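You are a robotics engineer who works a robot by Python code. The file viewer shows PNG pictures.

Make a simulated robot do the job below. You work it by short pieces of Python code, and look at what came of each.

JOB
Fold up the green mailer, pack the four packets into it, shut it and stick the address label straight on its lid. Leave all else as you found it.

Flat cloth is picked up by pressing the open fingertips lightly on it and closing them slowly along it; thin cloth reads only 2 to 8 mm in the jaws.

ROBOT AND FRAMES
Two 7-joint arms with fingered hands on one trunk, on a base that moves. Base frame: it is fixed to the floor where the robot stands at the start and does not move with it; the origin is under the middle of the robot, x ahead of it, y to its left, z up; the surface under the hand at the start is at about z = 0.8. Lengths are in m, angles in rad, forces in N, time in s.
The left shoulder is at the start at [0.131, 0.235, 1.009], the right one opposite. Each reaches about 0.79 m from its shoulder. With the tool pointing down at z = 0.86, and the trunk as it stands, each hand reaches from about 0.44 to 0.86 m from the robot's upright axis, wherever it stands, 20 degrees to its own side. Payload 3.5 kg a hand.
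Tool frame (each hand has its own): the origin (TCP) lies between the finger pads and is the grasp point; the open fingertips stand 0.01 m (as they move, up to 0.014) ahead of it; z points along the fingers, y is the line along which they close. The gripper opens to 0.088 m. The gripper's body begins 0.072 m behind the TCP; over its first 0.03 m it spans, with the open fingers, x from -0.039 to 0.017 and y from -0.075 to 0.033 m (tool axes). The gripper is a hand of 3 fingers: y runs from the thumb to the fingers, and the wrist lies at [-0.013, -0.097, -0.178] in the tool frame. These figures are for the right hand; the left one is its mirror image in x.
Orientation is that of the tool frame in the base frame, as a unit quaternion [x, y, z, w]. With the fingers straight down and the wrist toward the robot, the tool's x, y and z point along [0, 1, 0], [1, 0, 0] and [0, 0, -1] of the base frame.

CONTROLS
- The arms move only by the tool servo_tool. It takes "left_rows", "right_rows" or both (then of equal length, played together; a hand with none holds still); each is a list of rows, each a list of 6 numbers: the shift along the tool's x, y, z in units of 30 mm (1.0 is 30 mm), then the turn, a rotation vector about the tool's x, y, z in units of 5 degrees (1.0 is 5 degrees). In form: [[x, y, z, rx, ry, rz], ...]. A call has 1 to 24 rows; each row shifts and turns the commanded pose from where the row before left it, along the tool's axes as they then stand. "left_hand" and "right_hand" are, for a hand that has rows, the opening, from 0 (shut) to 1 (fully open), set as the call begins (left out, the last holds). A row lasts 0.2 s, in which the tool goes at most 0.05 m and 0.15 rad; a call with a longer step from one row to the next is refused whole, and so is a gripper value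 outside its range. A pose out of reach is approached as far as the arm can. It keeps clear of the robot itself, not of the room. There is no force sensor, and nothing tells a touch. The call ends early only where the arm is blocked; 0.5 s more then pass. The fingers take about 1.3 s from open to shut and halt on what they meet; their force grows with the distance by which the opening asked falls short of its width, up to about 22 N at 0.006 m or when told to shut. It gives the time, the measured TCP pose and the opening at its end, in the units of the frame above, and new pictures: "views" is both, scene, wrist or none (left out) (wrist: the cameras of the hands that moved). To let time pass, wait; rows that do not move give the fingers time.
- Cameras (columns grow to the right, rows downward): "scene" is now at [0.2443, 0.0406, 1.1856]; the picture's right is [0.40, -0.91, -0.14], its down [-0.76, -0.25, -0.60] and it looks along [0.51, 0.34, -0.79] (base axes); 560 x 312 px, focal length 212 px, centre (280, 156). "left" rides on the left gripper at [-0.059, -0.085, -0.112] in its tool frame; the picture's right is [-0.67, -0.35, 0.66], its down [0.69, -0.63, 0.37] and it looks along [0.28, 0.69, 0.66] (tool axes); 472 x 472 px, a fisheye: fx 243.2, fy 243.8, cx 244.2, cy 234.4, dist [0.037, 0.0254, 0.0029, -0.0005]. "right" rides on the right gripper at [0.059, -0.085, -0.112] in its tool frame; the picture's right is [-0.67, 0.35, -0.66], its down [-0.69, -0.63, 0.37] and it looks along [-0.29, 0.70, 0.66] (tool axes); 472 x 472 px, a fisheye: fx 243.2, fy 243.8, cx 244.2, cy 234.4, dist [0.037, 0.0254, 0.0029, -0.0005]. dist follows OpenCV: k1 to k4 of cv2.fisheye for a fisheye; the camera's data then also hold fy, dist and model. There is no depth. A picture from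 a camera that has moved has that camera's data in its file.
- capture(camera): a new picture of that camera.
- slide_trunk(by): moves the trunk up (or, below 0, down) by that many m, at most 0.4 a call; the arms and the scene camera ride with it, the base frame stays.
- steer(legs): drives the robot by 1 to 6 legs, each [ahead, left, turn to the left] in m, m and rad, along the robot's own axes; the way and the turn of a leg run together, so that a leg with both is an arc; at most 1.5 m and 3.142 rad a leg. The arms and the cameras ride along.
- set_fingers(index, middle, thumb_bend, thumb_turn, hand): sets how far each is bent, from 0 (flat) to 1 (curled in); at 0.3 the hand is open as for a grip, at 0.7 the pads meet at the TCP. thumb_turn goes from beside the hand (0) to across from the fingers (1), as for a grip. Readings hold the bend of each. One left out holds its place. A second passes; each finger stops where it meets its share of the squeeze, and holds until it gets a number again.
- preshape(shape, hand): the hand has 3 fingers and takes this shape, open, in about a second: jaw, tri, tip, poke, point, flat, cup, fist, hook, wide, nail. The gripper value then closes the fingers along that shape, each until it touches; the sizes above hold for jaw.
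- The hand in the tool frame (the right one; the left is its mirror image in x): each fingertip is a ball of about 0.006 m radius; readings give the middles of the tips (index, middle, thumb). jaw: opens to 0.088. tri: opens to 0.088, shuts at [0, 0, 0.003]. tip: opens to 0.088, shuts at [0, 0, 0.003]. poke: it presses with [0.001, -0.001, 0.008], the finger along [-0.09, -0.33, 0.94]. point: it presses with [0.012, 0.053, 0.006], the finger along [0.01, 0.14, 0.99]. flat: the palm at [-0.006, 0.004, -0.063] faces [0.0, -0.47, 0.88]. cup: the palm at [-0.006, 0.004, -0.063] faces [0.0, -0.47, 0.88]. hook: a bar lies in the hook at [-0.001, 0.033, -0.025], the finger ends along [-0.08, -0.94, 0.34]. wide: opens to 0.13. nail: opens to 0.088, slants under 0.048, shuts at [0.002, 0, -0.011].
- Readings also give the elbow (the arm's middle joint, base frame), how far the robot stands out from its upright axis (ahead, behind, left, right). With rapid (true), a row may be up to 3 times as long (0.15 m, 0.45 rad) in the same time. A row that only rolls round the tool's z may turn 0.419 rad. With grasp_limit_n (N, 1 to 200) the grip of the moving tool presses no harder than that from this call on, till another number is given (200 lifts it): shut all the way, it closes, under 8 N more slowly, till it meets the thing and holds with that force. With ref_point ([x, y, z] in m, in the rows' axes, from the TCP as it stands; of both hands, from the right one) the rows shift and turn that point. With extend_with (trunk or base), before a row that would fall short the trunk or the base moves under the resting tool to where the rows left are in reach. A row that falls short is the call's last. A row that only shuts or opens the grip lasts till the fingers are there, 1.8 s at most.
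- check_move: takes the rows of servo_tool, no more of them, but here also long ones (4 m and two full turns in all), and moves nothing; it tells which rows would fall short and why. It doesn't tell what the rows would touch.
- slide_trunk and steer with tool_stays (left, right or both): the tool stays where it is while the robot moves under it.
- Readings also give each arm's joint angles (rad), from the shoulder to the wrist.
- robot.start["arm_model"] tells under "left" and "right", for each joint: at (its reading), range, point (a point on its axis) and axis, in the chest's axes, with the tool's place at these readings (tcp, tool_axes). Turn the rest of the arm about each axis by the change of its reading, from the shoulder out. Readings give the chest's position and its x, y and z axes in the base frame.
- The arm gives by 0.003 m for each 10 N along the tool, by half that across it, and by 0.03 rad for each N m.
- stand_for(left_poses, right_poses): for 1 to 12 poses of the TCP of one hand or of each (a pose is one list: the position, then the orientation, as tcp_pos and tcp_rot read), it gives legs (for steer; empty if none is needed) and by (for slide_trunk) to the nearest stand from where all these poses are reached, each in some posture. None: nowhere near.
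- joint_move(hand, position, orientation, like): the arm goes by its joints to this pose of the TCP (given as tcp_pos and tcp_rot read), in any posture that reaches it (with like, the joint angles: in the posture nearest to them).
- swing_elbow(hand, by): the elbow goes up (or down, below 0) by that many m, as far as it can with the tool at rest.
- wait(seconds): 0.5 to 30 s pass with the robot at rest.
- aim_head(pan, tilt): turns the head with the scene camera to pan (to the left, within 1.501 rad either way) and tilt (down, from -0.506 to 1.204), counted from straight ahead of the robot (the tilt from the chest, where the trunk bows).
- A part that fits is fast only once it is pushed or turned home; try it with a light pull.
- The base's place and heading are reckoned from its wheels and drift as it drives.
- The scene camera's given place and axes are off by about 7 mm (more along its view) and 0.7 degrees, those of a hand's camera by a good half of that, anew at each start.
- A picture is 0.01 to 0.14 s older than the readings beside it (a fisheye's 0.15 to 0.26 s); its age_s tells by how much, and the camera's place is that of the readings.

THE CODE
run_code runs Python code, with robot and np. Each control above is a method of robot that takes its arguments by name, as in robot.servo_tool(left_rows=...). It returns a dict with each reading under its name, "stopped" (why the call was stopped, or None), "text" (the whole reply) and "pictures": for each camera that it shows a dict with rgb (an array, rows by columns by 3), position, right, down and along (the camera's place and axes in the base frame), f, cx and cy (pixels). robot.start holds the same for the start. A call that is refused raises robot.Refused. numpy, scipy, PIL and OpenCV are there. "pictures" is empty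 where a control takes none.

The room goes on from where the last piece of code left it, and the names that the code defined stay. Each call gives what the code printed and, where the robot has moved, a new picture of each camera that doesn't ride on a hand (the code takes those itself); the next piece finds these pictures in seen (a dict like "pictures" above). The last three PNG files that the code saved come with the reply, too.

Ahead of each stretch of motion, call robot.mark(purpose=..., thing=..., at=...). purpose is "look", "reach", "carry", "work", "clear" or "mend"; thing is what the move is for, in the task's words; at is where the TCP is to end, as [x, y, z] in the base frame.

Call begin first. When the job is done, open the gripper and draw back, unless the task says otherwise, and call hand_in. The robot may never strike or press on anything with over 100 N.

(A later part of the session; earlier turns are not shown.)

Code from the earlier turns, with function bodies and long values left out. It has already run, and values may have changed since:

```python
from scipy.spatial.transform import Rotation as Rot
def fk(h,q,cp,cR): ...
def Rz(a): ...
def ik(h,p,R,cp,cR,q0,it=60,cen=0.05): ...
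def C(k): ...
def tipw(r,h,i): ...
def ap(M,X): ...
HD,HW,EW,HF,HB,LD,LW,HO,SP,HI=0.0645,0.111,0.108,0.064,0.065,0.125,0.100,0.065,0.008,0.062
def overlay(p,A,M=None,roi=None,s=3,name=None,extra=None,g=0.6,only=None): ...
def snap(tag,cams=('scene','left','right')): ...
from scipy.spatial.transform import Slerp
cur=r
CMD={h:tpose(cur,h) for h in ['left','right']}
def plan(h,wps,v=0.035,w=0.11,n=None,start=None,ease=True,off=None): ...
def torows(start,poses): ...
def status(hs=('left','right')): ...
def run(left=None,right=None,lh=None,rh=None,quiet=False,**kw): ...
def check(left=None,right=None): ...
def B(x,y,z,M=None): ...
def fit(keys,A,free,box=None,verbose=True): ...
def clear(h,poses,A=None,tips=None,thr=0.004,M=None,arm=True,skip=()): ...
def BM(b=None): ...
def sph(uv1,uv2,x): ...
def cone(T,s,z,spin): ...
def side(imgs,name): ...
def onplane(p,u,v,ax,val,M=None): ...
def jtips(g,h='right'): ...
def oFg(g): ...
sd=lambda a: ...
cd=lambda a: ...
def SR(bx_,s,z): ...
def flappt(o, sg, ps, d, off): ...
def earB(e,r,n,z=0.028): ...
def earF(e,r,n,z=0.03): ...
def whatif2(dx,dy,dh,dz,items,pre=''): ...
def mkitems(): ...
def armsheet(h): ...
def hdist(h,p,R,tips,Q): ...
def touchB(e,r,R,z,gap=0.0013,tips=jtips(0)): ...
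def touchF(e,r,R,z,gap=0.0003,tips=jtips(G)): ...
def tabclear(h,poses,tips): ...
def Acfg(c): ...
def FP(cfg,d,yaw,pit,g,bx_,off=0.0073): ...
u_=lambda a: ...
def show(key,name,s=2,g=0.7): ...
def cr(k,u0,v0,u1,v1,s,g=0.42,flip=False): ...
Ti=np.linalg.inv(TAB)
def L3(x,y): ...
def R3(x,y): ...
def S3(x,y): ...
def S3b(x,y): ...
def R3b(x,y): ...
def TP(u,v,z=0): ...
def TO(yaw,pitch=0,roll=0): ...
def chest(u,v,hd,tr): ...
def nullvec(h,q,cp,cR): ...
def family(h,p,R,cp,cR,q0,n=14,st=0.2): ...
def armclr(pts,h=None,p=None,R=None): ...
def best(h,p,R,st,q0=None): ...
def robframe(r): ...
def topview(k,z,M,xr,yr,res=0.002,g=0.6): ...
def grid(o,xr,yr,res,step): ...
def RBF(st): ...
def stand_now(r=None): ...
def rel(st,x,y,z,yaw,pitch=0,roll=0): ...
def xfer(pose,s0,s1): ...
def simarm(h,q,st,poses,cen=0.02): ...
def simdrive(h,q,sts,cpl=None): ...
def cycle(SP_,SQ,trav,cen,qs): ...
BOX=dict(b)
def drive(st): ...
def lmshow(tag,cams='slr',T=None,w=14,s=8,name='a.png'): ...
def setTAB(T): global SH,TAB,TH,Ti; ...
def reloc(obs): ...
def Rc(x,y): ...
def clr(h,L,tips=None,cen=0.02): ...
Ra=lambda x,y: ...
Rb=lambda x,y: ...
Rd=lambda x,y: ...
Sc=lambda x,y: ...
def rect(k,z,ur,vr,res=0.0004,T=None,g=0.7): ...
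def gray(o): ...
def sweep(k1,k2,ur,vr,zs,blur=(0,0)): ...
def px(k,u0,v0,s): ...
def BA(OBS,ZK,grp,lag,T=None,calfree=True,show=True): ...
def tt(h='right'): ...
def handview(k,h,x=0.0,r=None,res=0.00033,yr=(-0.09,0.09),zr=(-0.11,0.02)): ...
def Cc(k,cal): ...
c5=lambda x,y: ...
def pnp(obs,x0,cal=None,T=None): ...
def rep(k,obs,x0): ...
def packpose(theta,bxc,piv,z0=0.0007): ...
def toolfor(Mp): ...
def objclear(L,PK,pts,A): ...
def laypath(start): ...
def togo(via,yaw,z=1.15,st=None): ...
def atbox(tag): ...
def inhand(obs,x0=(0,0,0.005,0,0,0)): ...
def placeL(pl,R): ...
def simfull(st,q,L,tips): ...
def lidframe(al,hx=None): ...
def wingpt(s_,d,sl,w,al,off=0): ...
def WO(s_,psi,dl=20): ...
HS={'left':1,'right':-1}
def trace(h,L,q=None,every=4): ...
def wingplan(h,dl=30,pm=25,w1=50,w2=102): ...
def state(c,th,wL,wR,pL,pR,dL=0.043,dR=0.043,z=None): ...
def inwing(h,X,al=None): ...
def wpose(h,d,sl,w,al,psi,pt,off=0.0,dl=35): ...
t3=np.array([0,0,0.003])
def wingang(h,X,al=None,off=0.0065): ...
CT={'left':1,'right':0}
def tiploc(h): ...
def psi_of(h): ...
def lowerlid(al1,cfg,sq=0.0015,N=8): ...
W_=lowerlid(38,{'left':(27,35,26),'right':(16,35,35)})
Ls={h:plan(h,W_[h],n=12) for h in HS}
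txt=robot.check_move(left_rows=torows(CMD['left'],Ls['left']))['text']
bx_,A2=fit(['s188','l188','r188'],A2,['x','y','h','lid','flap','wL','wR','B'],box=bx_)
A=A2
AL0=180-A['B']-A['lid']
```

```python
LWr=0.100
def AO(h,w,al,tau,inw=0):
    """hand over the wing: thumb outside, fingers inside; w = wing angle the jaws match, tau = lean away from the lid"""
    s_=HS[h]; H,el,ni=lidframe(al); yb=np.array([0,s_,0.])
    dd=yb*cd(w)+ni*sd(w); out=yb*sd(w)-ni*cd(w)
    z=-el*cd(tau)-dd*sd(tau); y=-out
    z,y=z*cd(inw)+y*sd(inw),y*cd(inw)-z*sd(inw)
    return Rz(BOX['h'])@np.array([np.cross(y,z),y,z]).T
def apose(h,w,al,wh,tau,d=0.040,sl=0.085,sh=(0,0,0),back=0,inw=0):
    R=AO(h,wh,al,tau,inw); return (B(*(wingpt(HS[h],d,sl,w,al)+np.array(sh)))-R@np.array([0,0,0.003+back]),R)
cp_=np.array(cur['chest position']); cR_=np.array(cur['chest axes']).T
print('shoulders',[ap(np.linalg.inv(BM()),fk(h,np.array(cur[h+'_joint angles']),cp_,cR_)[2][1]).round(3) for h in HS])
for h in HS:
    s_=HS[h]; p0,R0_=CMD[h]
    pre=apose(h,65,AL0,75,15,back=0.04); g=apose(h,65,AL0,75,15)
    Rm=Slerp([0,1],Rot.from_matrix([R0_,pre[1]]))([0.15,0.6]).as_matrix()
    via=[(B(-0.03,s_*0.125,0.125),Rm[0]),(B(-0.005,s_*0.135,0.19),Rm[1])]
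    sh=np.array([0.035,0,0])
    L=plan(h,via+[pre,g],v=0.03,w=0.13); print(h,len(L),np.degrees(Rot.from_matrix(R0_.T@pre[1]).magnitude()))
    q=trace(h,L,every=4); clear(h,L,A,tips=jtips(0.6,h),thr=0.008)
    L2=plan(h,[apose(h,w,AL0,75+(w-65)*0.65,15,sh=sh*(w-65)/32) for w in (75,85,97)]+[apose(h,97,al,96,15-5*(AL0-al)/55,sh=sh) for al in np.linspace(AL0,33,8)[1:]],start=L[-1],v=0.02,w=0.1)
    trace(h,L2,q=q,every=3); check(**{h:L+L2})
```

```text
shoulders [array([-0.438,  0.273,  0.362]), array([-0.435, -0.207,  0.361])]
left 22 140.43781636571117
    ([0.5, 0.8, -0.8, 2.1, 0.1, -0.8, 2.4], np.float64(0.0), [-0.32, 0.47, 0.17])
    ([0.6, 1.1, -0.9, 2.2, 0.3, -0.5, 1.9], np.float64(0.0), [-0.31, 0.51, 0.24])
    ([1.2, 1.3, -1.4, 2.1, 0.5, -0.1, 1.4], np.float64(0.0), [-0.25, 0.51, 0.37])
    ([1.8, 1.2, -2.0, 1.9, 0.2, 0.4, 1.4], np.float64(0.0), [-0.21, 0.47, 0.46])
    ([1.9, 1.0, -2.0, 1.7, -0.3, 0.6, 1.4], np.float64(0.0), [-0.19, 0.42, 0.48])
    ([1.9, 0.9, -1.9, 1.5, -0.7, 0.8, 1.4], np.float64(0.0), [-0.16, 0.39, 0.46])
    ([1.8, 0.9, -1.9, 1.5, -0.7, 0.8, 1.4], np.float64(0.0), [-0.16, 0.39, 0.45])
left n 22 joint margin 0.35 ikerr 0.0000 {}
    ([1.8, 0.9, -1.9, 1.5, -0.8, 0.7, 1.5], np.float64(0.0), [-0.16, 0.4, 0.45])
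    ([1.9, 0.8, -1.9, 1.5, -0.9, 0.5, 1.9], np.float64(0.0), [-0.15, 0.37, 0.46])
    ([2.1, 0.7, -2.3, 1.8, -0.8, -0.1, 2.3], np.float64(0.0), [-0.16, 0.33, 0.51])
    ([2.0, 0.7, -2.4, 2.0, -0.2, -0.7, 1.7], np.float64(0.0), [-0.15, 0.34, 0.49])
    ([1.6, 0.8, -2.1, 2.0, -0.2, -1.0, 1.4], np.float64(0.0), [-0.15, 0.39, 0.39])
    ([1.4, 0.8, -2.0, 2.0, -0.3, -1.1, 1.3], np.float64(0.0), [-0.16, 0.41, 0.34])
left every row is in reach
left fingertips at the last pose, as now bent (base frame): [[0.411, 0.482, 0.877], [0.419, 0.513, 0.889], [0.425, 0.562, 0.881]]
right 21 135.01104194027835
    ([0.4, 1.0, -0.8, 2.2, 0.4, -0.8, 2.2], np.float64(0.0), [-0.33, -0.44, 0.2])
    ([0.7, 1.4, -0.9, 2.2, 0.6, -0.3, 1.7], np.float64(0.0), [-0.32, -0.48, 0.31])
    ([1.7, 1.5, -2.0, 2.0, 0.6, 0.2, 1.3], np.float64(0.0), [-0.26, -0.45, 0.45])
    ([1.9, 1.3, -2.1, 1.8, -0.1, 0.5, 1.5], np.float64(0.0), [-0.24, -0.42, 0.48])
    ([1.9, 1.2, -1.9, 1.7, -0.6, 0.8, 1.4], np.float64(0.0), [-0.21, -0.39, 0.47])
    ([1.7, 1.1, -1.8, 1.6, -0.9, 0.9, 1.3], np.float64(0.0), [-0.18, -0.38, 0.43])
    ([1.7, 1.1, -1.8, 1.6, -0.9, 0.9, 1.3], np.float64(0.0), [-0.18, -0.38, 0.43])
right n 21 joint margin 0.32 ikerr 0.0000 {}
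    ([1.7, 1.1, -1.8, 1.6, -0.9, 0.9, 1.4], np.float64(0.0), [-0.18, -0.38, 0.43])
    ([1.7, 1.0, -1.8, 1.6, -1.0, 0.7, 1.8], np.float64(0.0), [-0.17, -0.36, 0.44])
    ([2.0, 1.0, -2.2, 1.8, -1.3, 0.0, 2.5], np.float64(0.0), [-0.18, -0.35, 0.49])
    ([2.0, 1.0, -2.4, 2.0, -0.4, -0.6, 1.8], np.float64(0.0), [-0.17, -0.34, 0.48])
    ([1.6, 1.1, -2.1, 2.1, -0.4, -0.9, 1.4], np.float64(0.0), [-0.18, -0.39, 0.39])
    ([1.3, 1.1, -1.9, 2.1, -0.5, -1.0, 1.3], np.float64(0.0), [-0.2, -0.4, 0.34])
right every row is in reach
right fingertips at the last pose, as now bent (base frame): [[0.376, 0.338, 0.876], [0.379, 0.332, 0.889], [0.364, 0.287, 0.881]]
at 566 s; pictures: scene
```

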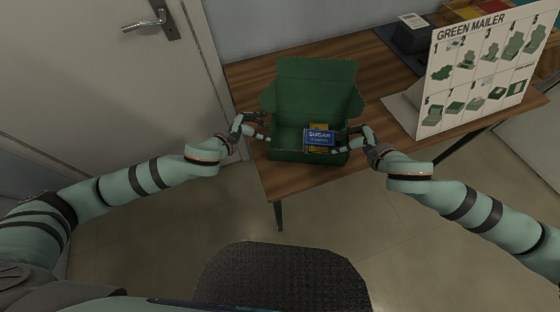

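```python
def aplan(h,tau0,tau1,inw,wh0=78,al1=33,w0=66,w1=97):
    s_=HS[h]; p0,R0_=CMD[h]; sh=np.array([0.035,0,0])
    pre=apose(h,w0,AL0,wh0,tau0,back=0.042,inw=inw); g=apose(h,w0,AL0,wh0,tau0,inw=inw)
    Rm=Slerp([0,1],Rot.from_matrix([R0_,pre[1]]))([0.08,0.55]).as_matrix()
    via=[(B(-0.03,s_*0.12,0.125),Rm[0]),(B(-0.025,s_*0.135,0.17),Rm[1])]
    L=plan(h,via+[pre,g],v=0.03,w=0.135)
    F=[apose(h,w,AL0,wh0+(w-w0)*(96-wh0)/(w1-w0),tau0,sh=sh*(w-w0)/(w1-w0),inw=inw) for w in np.linspace(w0,w1,4)[1:]]
    D=[apose(h,w1,al,96,tau0+(tau1-tau0)*(AL0-al)/(AL0-al1),sh=sh,inw=inw) for al in np.linspace(AL0,al1,8)[1:]]
    return L,F,D
for tau0,tau1,inw in [(50,8,0),(50,8,10),(42,8,10)]:
  for h in HS:
    L,F,D=aplan(h,tau0,tau1,inw); print(h,tau0,tau1,inw,len(L))
    L2=plan(h,F+D,start=L[-1],v=0.02,w=0.1)
    q=np.array(cur[h+'_joint angles']); out=[]
    for p,R in L+L2:
        q,e,m,pts=ik(h,p,R,cp_,cR_,q,it=14,cen=0.02); out.append(q)
    out=np.array(out); print('  q6',out[::2,5].round(1)); print('  q5',out[::2,4].round(1)); print('  q3',out[::2,2].round(1))
```

```text
left 50 8 0 23
  q6 [-0.8 -0.8 -0.7 -0.6 -0.5 -0.4 -0.4 -0.3 -0.3 -0.3 -0.2 -0.2 -0.4 -0.6
 -0.8 -0.8 -0.8]
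  q5 [ 0.1  0.2  0.2  0.2  0.3  0.3  0.3  0.3  0.3  0.3  0.3  0.3  0.4  0.5
  0.3 -0.  -0.2]
  q3 [-0.8 -0.7 -0.7 -0.8 -0.9 -1.  -1.1 -1.3 -1.5 -1.7 -1.8 -1.8 -1.7 -1.6
 -1.5 -1.4 -1.4]
right 50 8 0 23
  q6 [-0.9 -0.7 -0.6 -0.5 -0.4 -0.3 -0.2 -0.2 -0.1 -0.1 -0.   0.  -0.2 -0.5
 -0.6 -0.7 -0.6]
  q5 [ 0.4  0.4  0.4  0.4  0.4  0.4  0.4  0.4  0.4  0.3  0.2  0.2  0.3  0.5
  0.2 -0.1 -0.3]
  q3 [-0.7 -0.7 -0.7 -0.7 -0.8 -0.9 -1.1 -1.3 -1.6 -1.8 -1.9 -1.9 -1.8 -1.7
 -1.5 -1.3 -1.3]
left 50 8 10 23
  q6 [-0.8 -0.8 -0.7 -0.5 -0.4 -0.3 -0.2 -0.1 -0.   0.1  0.1  0.1 -0.1 -0.3
 -0.5 -0.6 -0.6]
  q5 [ 0.1  0.2  0.2  0.1  0.1  0.  -0.  -0.1 -0.2 -0.3 -0.4 -0.4 -0.3 -0.1
 -0.2 -0.4 -0.6]
  q3 [-0.8 -0.7 -0.7 -0.8 -0.8 -0.9 -1.  -1.2 -1.4 -1.5 -1.7 -1.6 -1.7 -1.8
 -1.7 -1.6 -1.5]
right 50 8 10 23
  q6 [-0.9 -0.7 -0.6 -0.4 -0.3 -0.1 -0.   0.1  0.2  0.3  0.3  0.3  0.1 -0.2
 -0.4 -0.4 -0.4]
  q5 [ 0.4  0.4  0.4  0.3  0.3  0.2  0.1 -0.  -0.2 -0.4 -0.5 -0.6 -0.6 -0.4
 -0.5 -0.7 -0.9]
  q3 [-0.7 -0.6 -0.6 -0.7 -0.8 -0.8 -1.  -1.1 -1.3 -1.4 -1.4 -1.4 -1.5 -1.8
 -1.7 -1.5 -1.4]
left 42 8 10 22
  q6 [-0.8 -0.8 -0.6 -0.5 -0.3 -0.2 -0.1  0.   0.1  0.2  0.2  0.2 -0.1 -0.3
 -0.6 -0.6]
  q5 [ 0.1  0.2  0.2  0.2  0.1  0.1  0.  -0.  -0.2 -0.3 -0.4 -0.4 -0.3 -0.2
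 -0.3 -0.6]
  q3 [-0.8 -0.7 -0.7 -0.8 -0.9 -1.  -1.2 -1.4 -1.6 -1.7 -1.7 -1.7 -1.9 -1.9
 -1.8 -1.6]
right 42 8 10 22
  q6 [-0.9 -0.7 -0.5 -0.3 -0.2 -0.   0.1  0.2  0.3  0.4  0.4  0.4  0.1 -0.2
 -0.4 -0.5]
  q5 [ 0.4  0.4  0.4  0.4  0.3  0.3  0.1 -0.1 -0.3 -0.5 -0.6 -0.6 -0.6 -0.5
 -0.6 -0.9]
  q3 [-0.7 -0.7 -0.7 -0.7 -0.9 -1.  -1.2 -1.4 -1.5 -1.6 -1.6 -1.6 -1.8 -1.9
 -1.7 -1.6]
at 566 s; pictures: none, as the robot has not moved
```

```python
AP={h:aplan(h,52,8,0,wh0=83,w0=68) for h in HS}
Msh=BM(); Msh[:3,3]=B(0.035,0,0)
for h in HS:
    L,F,D=AP[h]; clear(h,L,A,tips=jtips(0.62,h),thr=0.012)
    As=[dict(A,wL=97,wR=97,lid=180-A['B']-al) for al in np.linspace(AL0,33,8)[1:]]
    clear(h,D,As,tips=jtips(0.03,h),thr=0.012,M=Msh,skip=('wL','wR'))
    check(**{h:L+plan(h,F+D,start=L[-1],v=0.02,w=0.1)})
    Mi=np.linalg.inv(BM()); p,R=D[-1]; print('wrist',ap(Mi,p+R@np.array([-0.013*(-HS[h]),-0.097,-0.178])).round(3),'cam',ap(Mi,p+R@np.array([-0.059*HS[h],-0.085,-0.112])).round(3))
    print([(ap(Mi,p)*1000).round(0).tolist() for p,R in L[::3]])
```

```text
left n 23 joint margin 0.25 ikerr 0.0000 {'wL/tip0': (np.float64(9.9), 0), 'wL/tip2': (np.float64(6.5), 21)}
left n 7 joint margin 0.45 ikerr 0.0000 {'oL/tip2': (np.float64(9.5), 6), 'sL/tip2': (np.float64(6.8), 6), 'iL/tip2': (np.float64(6.8), 6)}
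left every row is in reach
left fingertips at the last pose, as now bent (base frame): [[0.411, 0.482, 0.878], [0.42, 0.513, 0.889], [0.425, 0.562, 0.882]]
wrist [-0.147  0.19   0.159] cam [-0.117  0.172  0.067]
[[-10.0, 121.0, 97.0], [-30.0, 123.0, 138.0], [-30.0, 129.0, 156.0], [-27.0, 134.0, 166.0], [-23.0, 135.0, 172.0], [-17.0, 131.0, 176.0], [-6.0, 124.0, 179.0], [26.0, 116.0, 163.0]]
right n 22 joint margin 0.24 ikerr 0.0000 {}
right n 7 joint margin 0.39 ikerr 0.0000 {'oR/tip2': (np.float64(9.5), 6), 'sR/tip2': (np.float64(6.8), 6), 'iR/tip2': (np.float64(6.8), 6)}
right every row is in reach
right fingertips at the last pose, as now bent (base frame): [[0.376, 0.338, 0.877], [0.379, 0.332, 0.889], [0.364, 0.287, 0.882]]
wrist [-0.147 -0.19   0.159] cam [-0.117 -0.172  0.067]
[[-25.0, -88.0, 98.0], [-29.0, -125.0, 136.0], [-27.0, -132.0, 155.0], [-26.0, -135.0, 167.0], [-24.0, -134.0, 173.0], [-17.0, -128.0, 177.0], [-2.0, -121.0, 179.0], [36.0, -115.0, 153.0]]
at 566 s; pictures: scene
```

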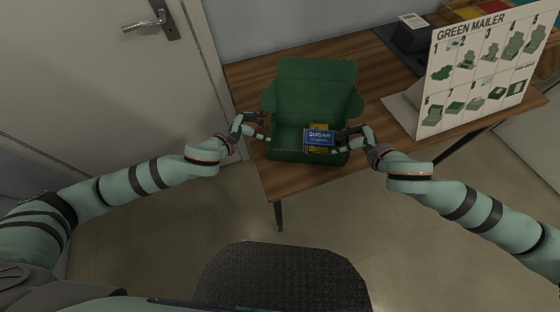

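```python
robot.mark(purpose='mend',thing='the lid wings of the green mailer',at=AP['right'][0][-1][0].round(3).tolist())
Ls={}
for h in HS:
    L=AP[h][0]; Ls[h]=L if len(L)==23 else L+L[-1:]
run(Ls['left']+Ls['left'][-1:],Ls['right']+Ls['right'][-1:],lh=0.7,rh=0.7,grasp_limit_n=200)
print(cur['left_joint angles'],cur['right_joint angles'])
snap('189')
overlay(C('s189'),A,roi=(200,40,420,190),s=6,name='a.png'); overlay(C('l189'),A,roi=(0,0,472,472),s=2.2,name='b.png'); overlay(C('r189'),A,roi=(0,0,472,472),s=2.2,name='c.png')
```

```text
left tcp(box) [ 35.9 114.5 153.2] err mm [-0.5 -0.8 -0.1] deg [0.2 0.1 0. ] w 0.0633 bend [0.42, 0.42, 0.4, 0.99] 
   tips(box) [[30.8, 76.7, 147.3], [39.4, 76.2, 159.6], [42.4, 150.9, 151.6]]
right tcp(box) [  35.8 -115.8  152.4] err mm [-0.6 -0.5 -0.9] deg [-0.   0.1  0.2] w 0.0598 bend [0.42, 0.42, 0.43, 0.99] 
   tips(box) [[30.3, -79.5, 146.6], [39.7, -77.6, 158.3], [41.8, -152.8, 151.2]]
[1.712, 1.086, -1.897, 2.047, 0.017, -0.375, 0.777] [1.555, 1.318, -1.78, 2.068, 0.073, -0.182, 0.483]
at 572 s; pictures: scene, a.png, b.png, c.png
```

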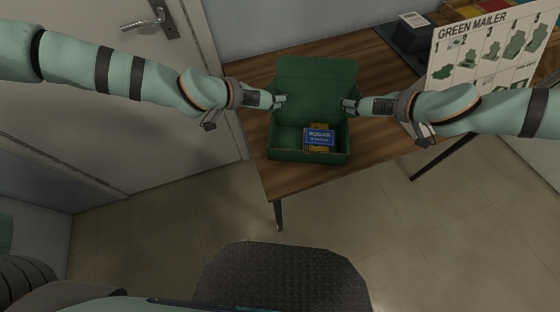

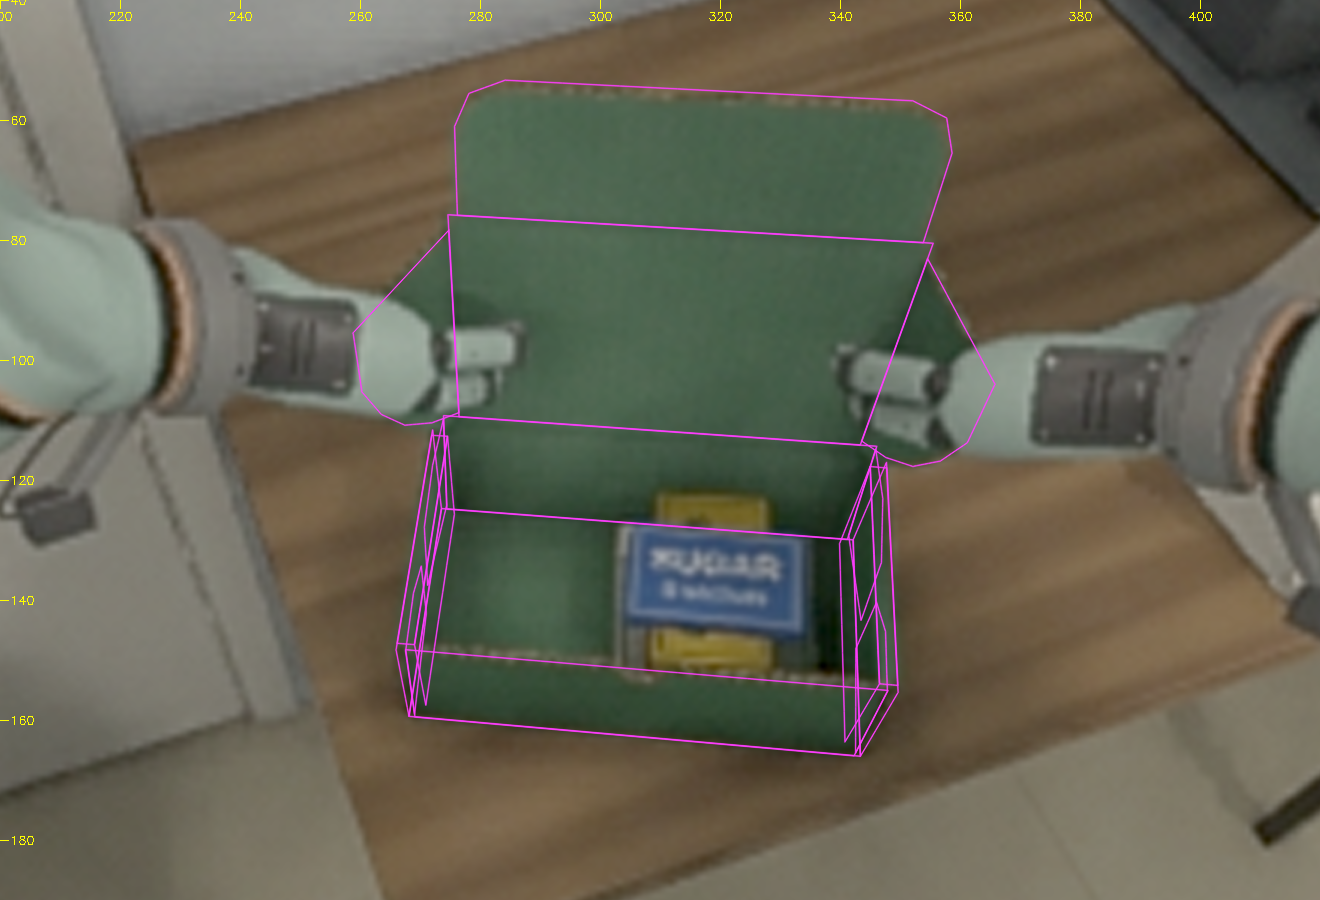

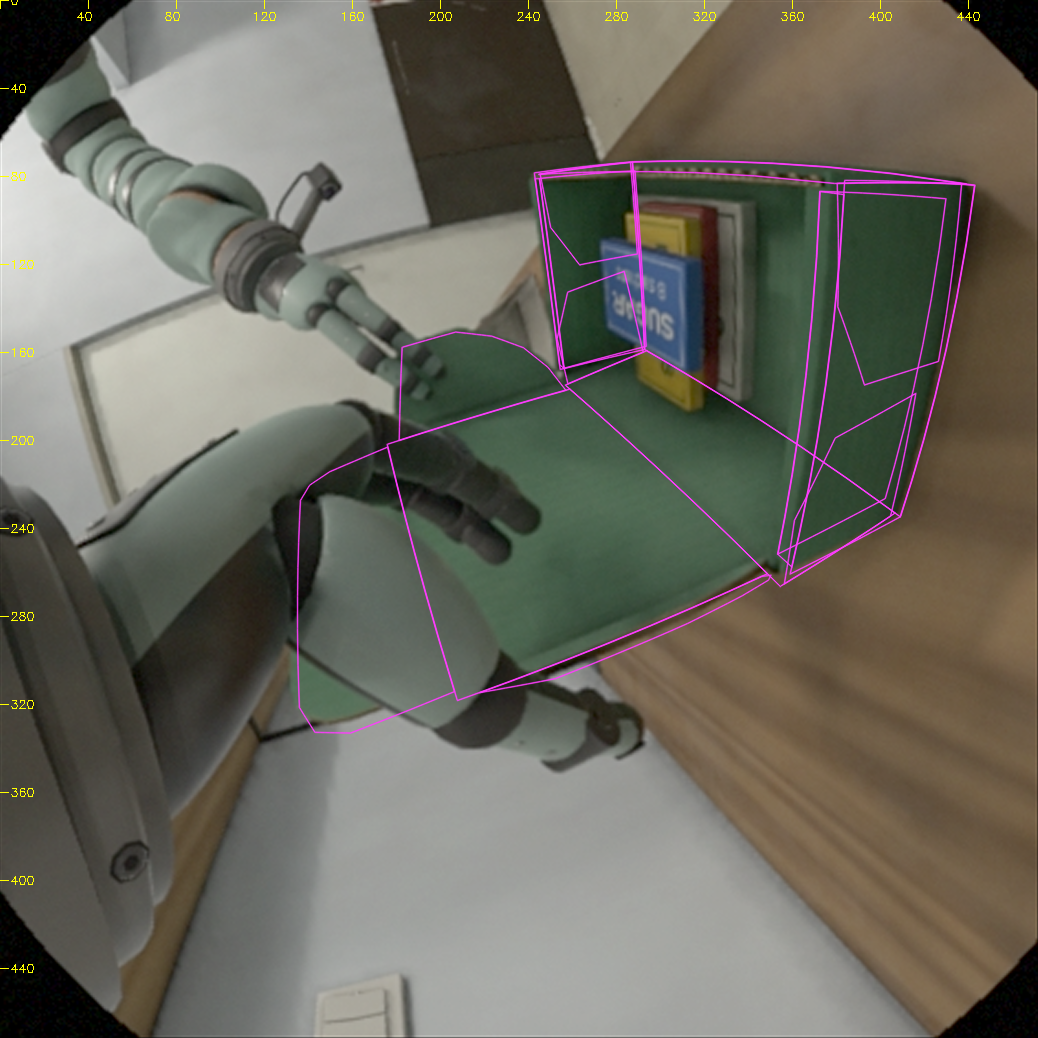

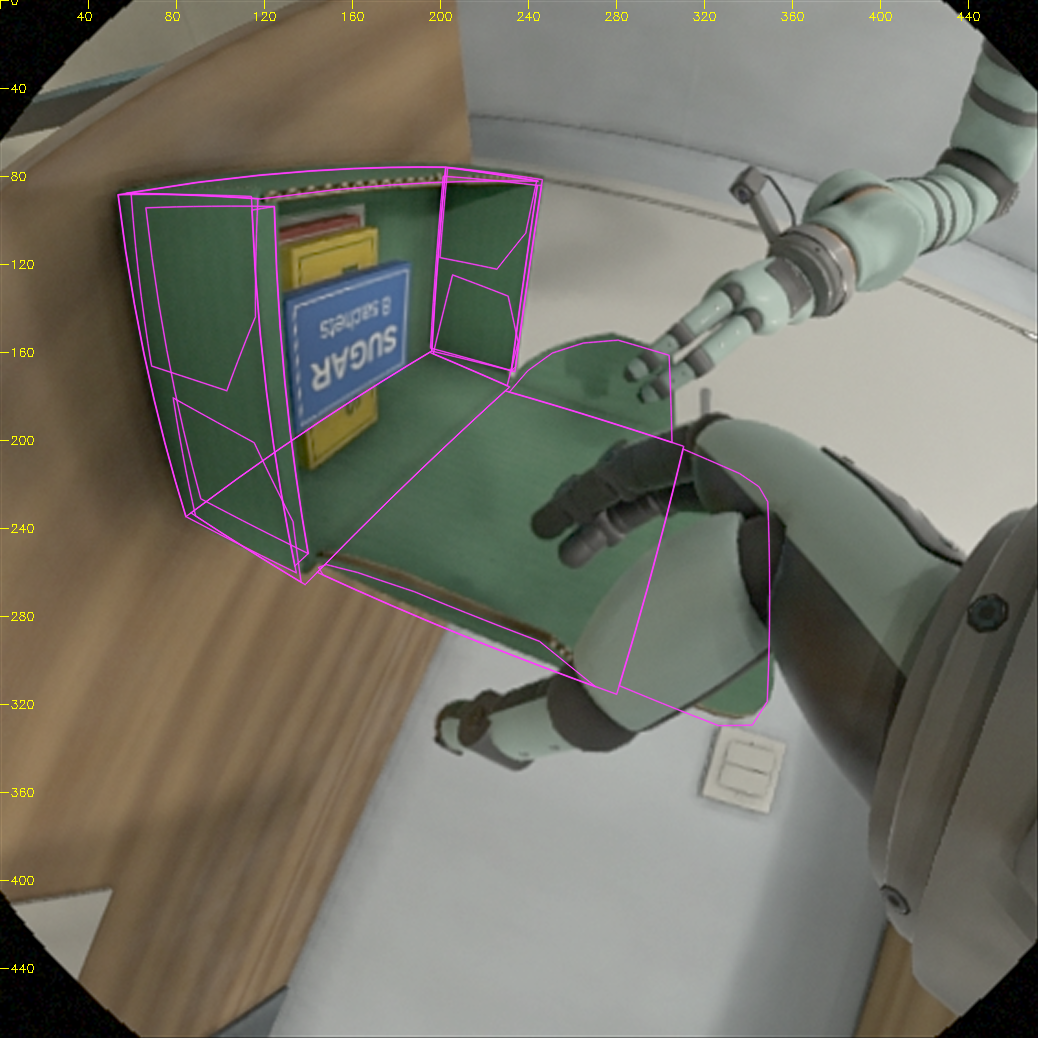

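```python
robot.mark(purpose='work',thing='the lid wings of the green mailer',at=AP['right'][1][-1][0].round(3).tolist())
run([CMD['left']],[CMD['right']],lh=0.0,rh=0.0)
ok=all(cur[h+'_gripper_width']<0.006 for h in HS)
if ok:
    Ls={h:plan(h,AP[h][1],n=6) for h in HS}
    run(Ls['left']+Ls['left'][-1:],Ls['right']+Ls['right'][-1:])
snap('190')
b0=dict(BOX); 
if ok: b0['x'],b0['y']=B(0.035,0,0)[:2]
bx_,A2=fit(['s190','l190','r190'],dict(A,wL=97,wR=97) if ok else A,['x','y','h','lid','wL','wR'],box=b0); M2=BM(bx_)
overlay(C('s190'),A2,M=M2,roi=(200,30,420,180),s=6,name='a.png'); overlay(C('l190'),A2,M=M2,roi=(100,40,472,380),s=3,name='b.png'); overlay(C('r190'),A2,M=M2,roi=(0,40,372,380),s=3,name='c.png')
```

```text
left tcp(box) [ 35.  112.3 154.9] err mm [-1.4 -2.9  1.6] deg [ 0.1  0.2 -0.4] w 0.0029 bend [0.73, 0.71, 0.64, 1.0] 
   tips(box) [[33.0, 114.0, 151.8], [43.3, 108.4, 160.3], [36.8, 123.4, 154.7]]
right tcp(box) [  37.8 -115.1  152.4] err mm [ 1.4  0.2 -0.9] deg [ 0.  -0.   0.4] w 0.0014 bend [0.72, 0.7, 0.67, 1.0] 
   tips(box) [[35.7, -113.6, 147.1], [45.4, -109.1, 154.8], [40.3, -122.7, 151.3]]
left tcp(box) [ 67.9  92.  153.3] err mm [-0.9 -2.8 -0. ] deg [ 0.3 -0.1  0.1] w 0.0016 bend [0.73, 0.72, 0.64, 1.0] 
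   tips(box) [[66.0, 92.9, 149.5], [74.8, 93.1, 158.4], [67.1, 103.2, 153.2]]
right tcp(box) [ 67.  -96.1 153.3] err mm [-1.8 -1.2 -0. ] deg [ 0.  -0.1  0.1] w 0.0011 bend [0.71, 0.71, 0.67, 1.0] 
   tips(box) [[65.2, -94.2, 148.0], [73.7, -93.9, 157.2], [66.5, -103.3, 151.6]]
{'x': 0.406, 'y': 0.4211, 'h': -13.4, 'lid': 8.7, 'wL': 101.4, 'wR': 104.2} sens [6.72 6.78 8.79 4.24 0.77 0.81]
at 577 s; pictures: scene, a.png, b.png, c.png
```

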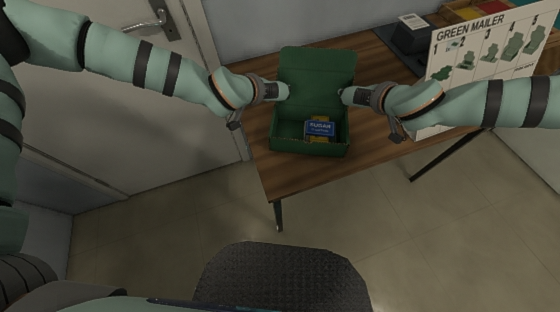

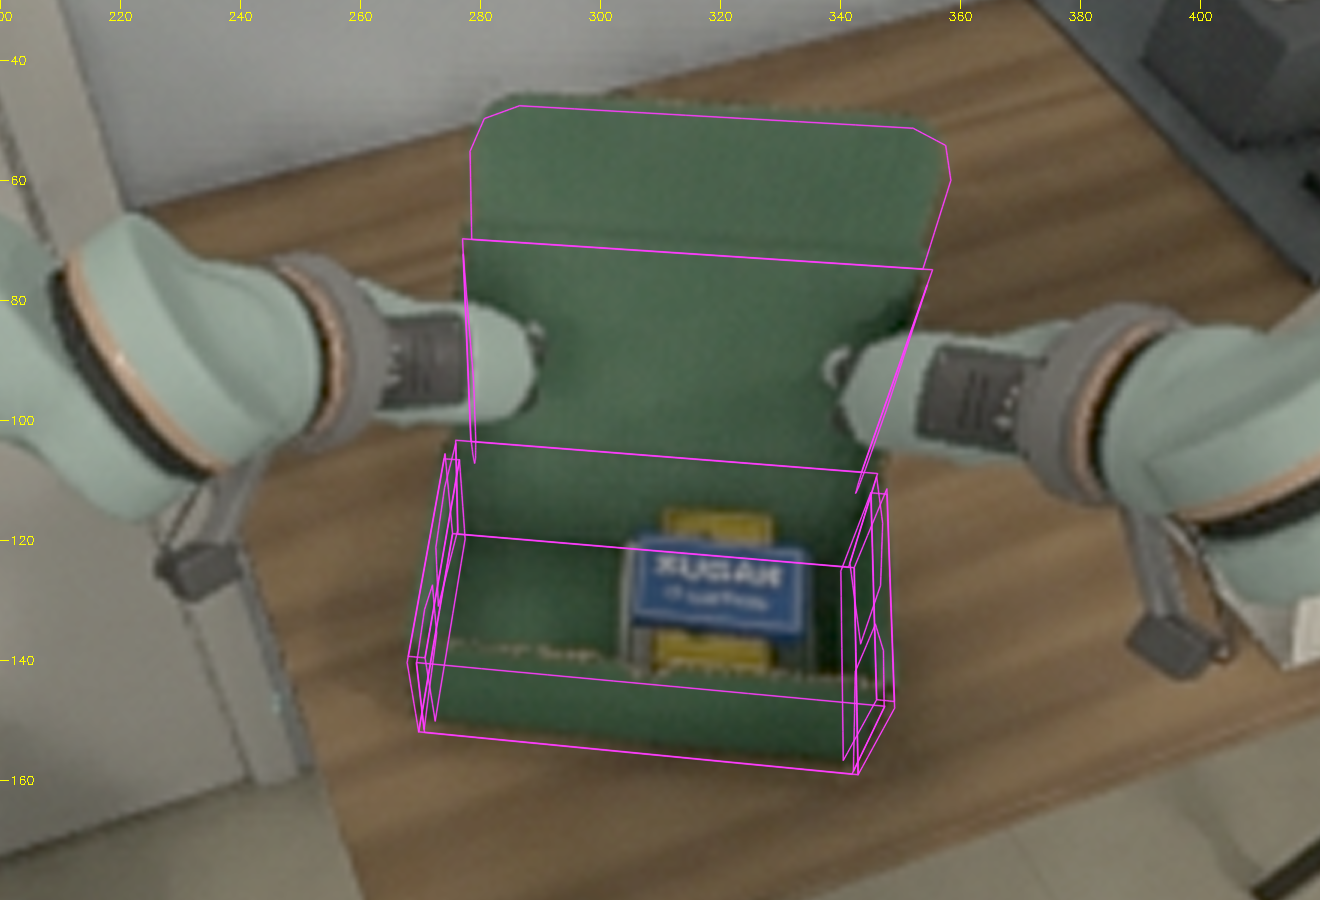

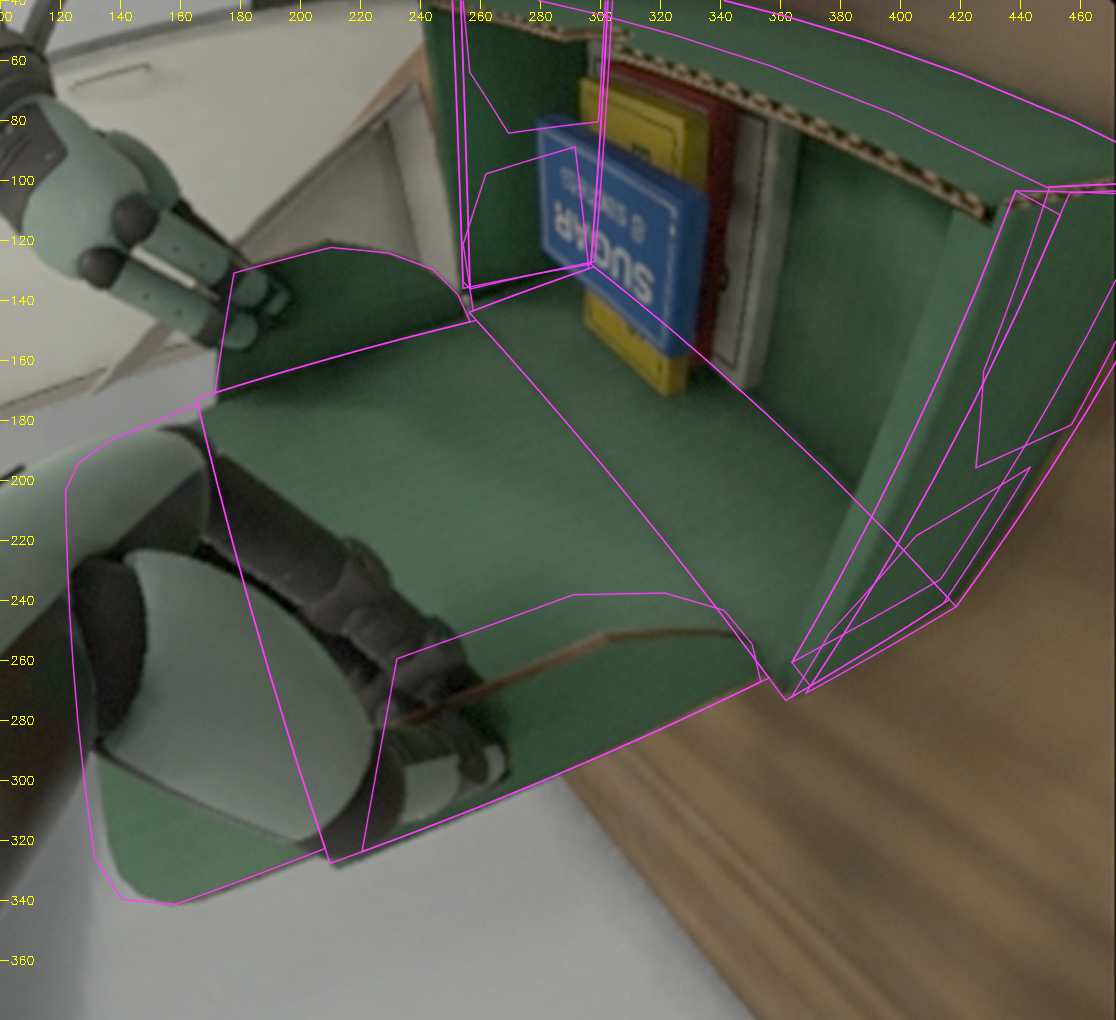

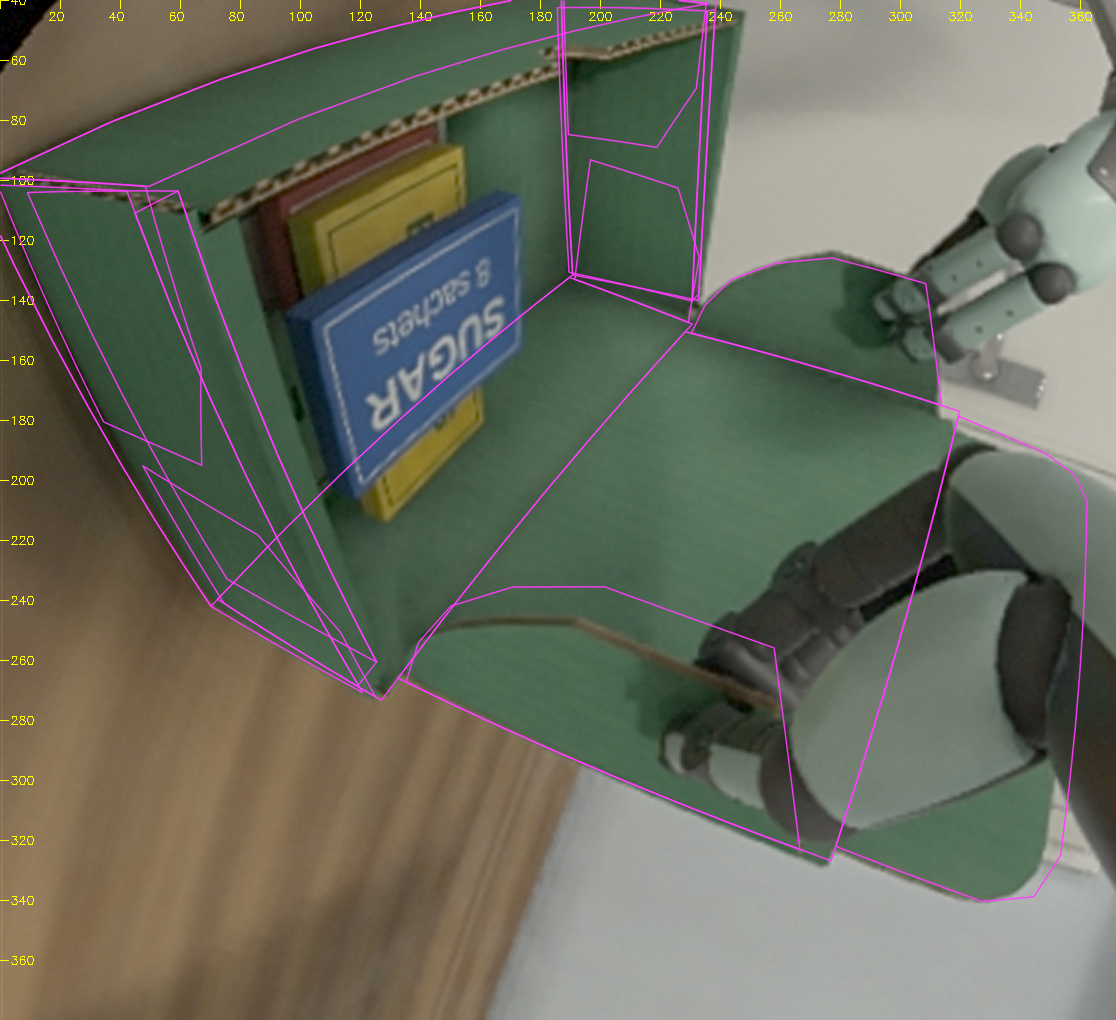

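```python
bx_,A2=fit(['s190','l190','r190'],dict(A2,wL=93,wR=93),['x','y','z','h','ry','lid','B'],box=dict(bx_,ry=3,z=0.805)); M2=BM(bx_)
overlay(C('l190'),A2,M=M2,roi=(160,20,472,340),s=3.4,name='b.png'); overlay(C('r190'),A2,M=M2,roi=(0,20,312,340),s=3.4,name='c.png')
Mi=np.linalg.inv(M2)
for h in HS: print(h,[(ap(Mi,tipw(cur,h,i))*1000).round(1).tolist() for i in range(3)])
```

```text
{'x': 0.4038, 'y': 0.4212, 'z': 0.808, 'h': -13.2, 'ry': 5.6, 'lid': 6.5, 'B': 86.2} sens [7.05 6.58 4.04 9.51 6.67 4.   6.11]
left [[25.9, 95.2, 146.7], [33.8, 95.6, 156.4], [26.5, 105.6, 150.5]]
right [[27.1, -91.9, 145.4], [34.6, -91.5, 155.3], [28.2, -101.0, 149.1]]
at 577 s; pictures: b.png, c.png
```

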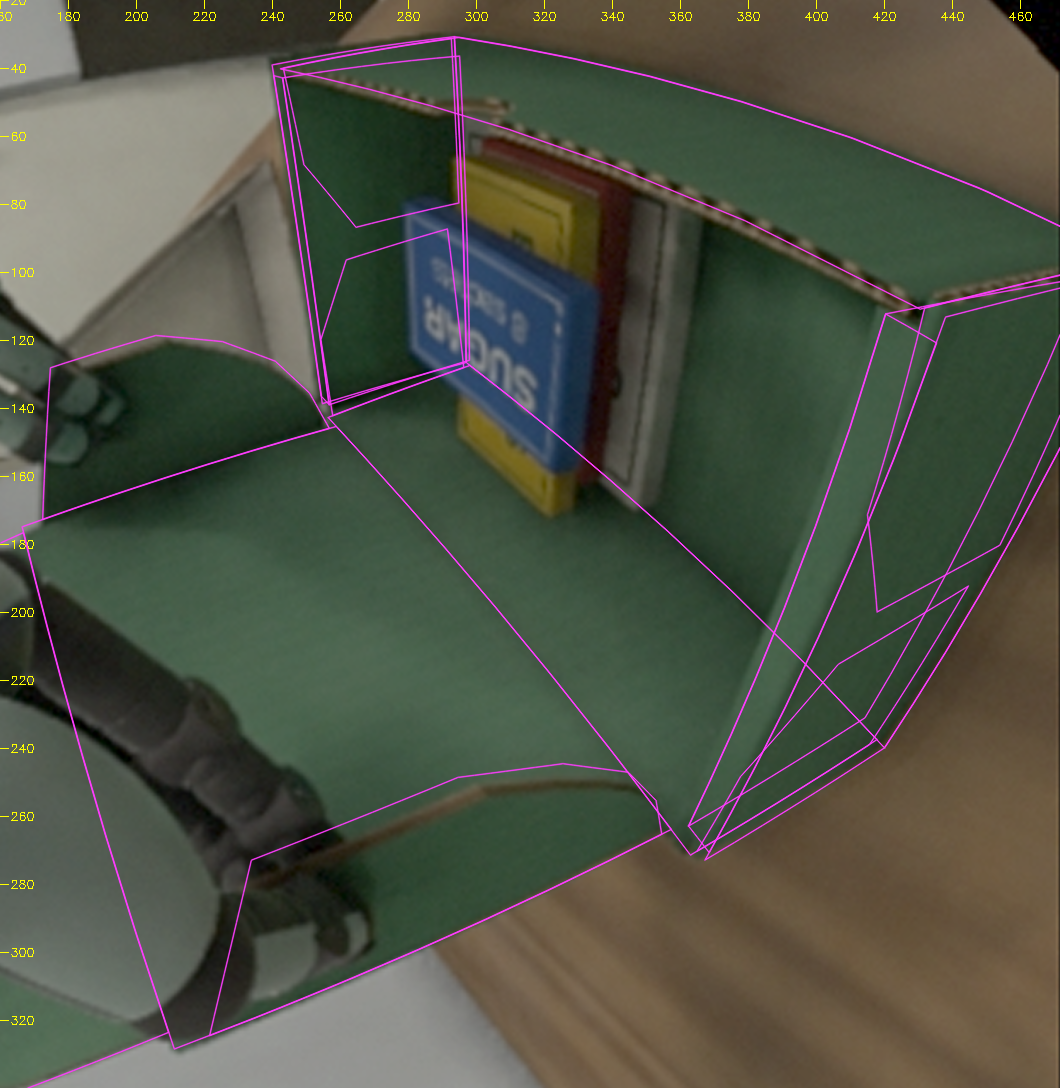

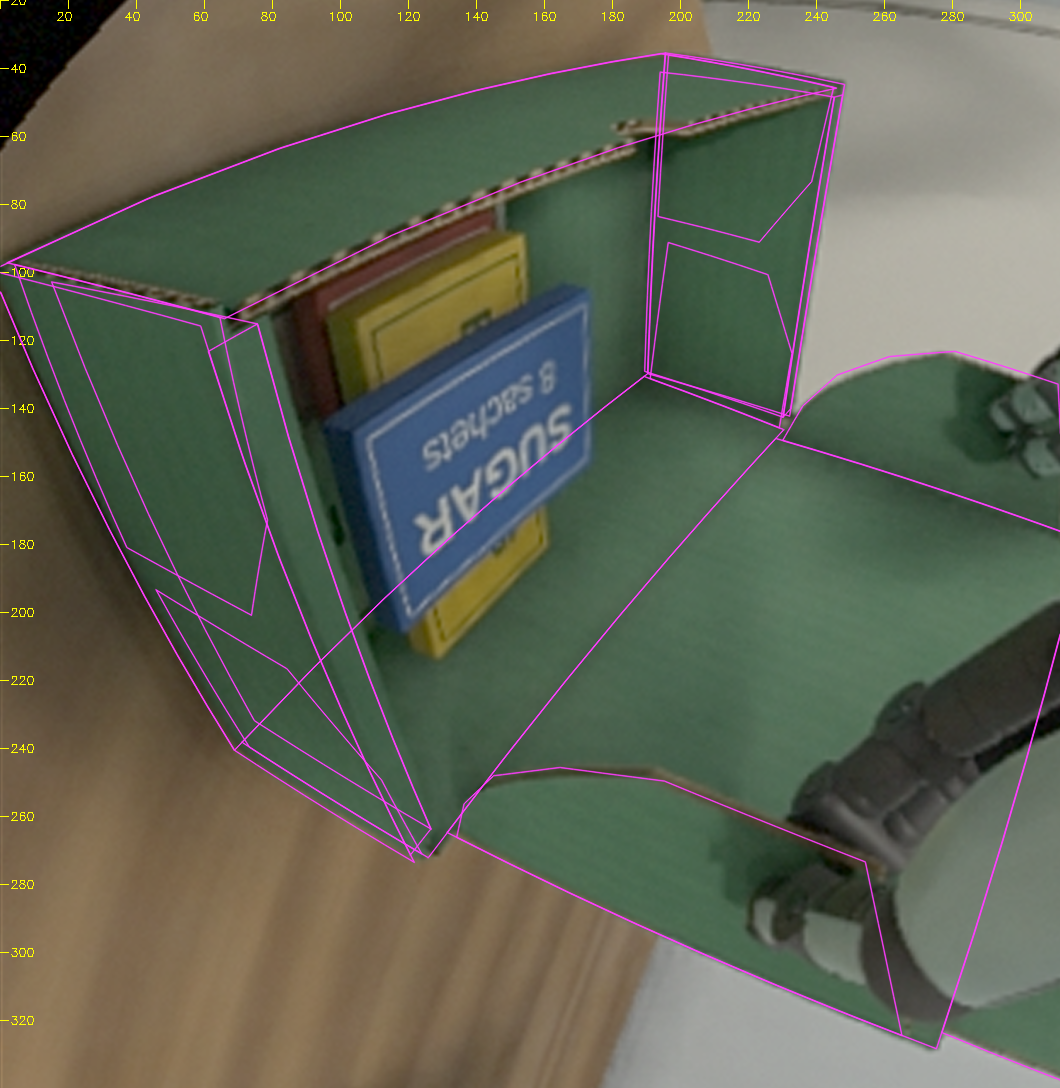

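```python
Hold=lidframe(AL0)[0].copy()
BOXa=dict(BOX)
BOX.update(x=bx_['x'],y=bx_['y'],h=bx_['h'],z=0.802,ry=0,rx=0); A=dict(A2); Mi=np.linalg.inv(BM())
def cpose(h,al,by,tilt,wh=102,d=0.038,sl=0.086,dx=0):
    H,el,ni=lidframe(al); q=H+el*sl+ni*d; q[1]=by; q[0]+=dx
    R=AO(h,wh,90,0); R=Rz(BOX['h'])@Rot.from_euler('y',-tilt,degrees=True).as_matrix()@Rz(-BOX['h'])@AO(h,90,90,0)
    H,el,ni=lidframe(al); R=Rot.from_rotvec(Rz(BOX['h'])@el*np.radians(wh-90)*HS[h]).as_matrix()@R
    return (B(*q)-R@t3,R)
for h in HS:
    a=cpose(h,92.9,0,52.6,96); print(h,(ap(Mi,CMD[h][0]+CMD[h][1]@t3)*1000).round(1),(ap(Mi,a[0]+a[1]@t3)*1000).round(1),np.degrees(Rot.from_matrix(a[1].T@CMD[h][1]).as_rotvec()).round(1))
```

```text
left [ 45.1  97.5 151.4] [ 35.3   0.  153.8] [ 0.3 -1.2 -0.5]
right [ 47.  -92.7 151.4] [ 35.3   0.  153.8] [-0.6  1.2 -0.2]
at 577 s; pictures: none, as the robot has not moved
```

```python
def dpath(h,als):
    return [cpose(h,al,0.0008+HS[h]*0.0902,np.interp(al,[33,65,90],[66,65,54]),dx=0.002) for al in als]
Ls={h:plan(h,dpath(h,[85,78,71,64,58]),n=8) for h in HS}
txt=robot.check_move(left_rows=torows(CMD['left'],Ls['left']),right_rows=torows(CMD['right'],Ls['right']))['text']; print(txt[:300])
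for h in HS: print([(ap(Mi,p+R@t3)*1000).round(1).tolist() for p,R in Ls[h]])
robot.mark(purpose='work',thing='the lid of the green mailer',at=Ls['right'][-1][0].round(3).tolist())
run(Ls['left']+Ls['left'][-1:],Ls['right']+Ls['right'][-1:])
snap('191')
bx_,A2=fit(['s191','l191','r191'],dict(A,wL=96,wR=99,lid=180-A['B']-58),['x','y','z','h','ry','lid','B']); M2=BM(bx_)
overlay(C('s191'),A2,M=M2,roi=(200,30,420,180),s=6,name='a.png'); overlay(C('l191'),A2,M=M2,roi=(160,40,472,360),s=3.4,name='b.png'); overlay(C('r191'),A2,M=M2,roi=(0,40,312,360),s=3.4,name='c.png')
```

```text
every row is in reach
left fingertips at the last pose, as now bent (base frame): [[0.413, 0.511, 0.917], [0.42, 0.511, 0.929], [0.416, 0.521, 0.92]]
right fingertips at the last pose, as now bent (base frame): [[0.374, 0.339, 0.917], [0.38, 0.336, 0.927], [0.371, 0.33, 0.92]]
[[42.2, 96.0, 151.4], [36.0, 93.7, 150.7], [28.1, 91.6, 149.0], [19.6, 90.8, 145.1], [11.4, 91.0, 138.9], [3.7, 91.0, 131.8], [-3.0, 91.0, 124.2], [-6.9, 91.0, 118.8]]
[[44.1, -91.9, 151.4], [37.9, -90.6, 150.8], [29.7, -89.7, 149.3], [21.0, -89.3, 146.1], [12.3, -89.4, 139.5], [4.1, -89.4, 132.3], [-2.8, -89.4, 124.4], [-6.9, -89.4, 118.8]]
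left tcp(box) [-11.9  89.5 120.9] err mm [-2.3 -1.2  0.8] deg [ 0.3 -0.2 -0. ] w 0.0018 bend [0.73, 0.72, 0.63, 1.0] 
   tips(box) [[-12.9, 89.9, 116.7], [-7.9, 91.4, 128.7], [-13.5, 100.5, 119.6]]
right tcp(box) [-10.6 -88.8 122.3] err mm [-0.9  0.2  2.2] deg [ 0.  -0.2  0.1] w 0.0014 bend [0.71, 0.71, 0.67, 1.0] 
   tips(box) [[-10.8, -86.5, 117.0], [-5.5, -88.3, 128.6], [-10.9, -95.3, 121.3]]
{'x': 0.4003, 'y': 0.4213, 'z': 0.8019, 'h': -13.9, 'ry': 0.1, 'lid': 37.9, 'B': 82.9} sens [6.5  7.04 5.52 9.31 9.31 6.11 8.17]
at 579 s; pictures: scene, a.png, b.png, c.png
```

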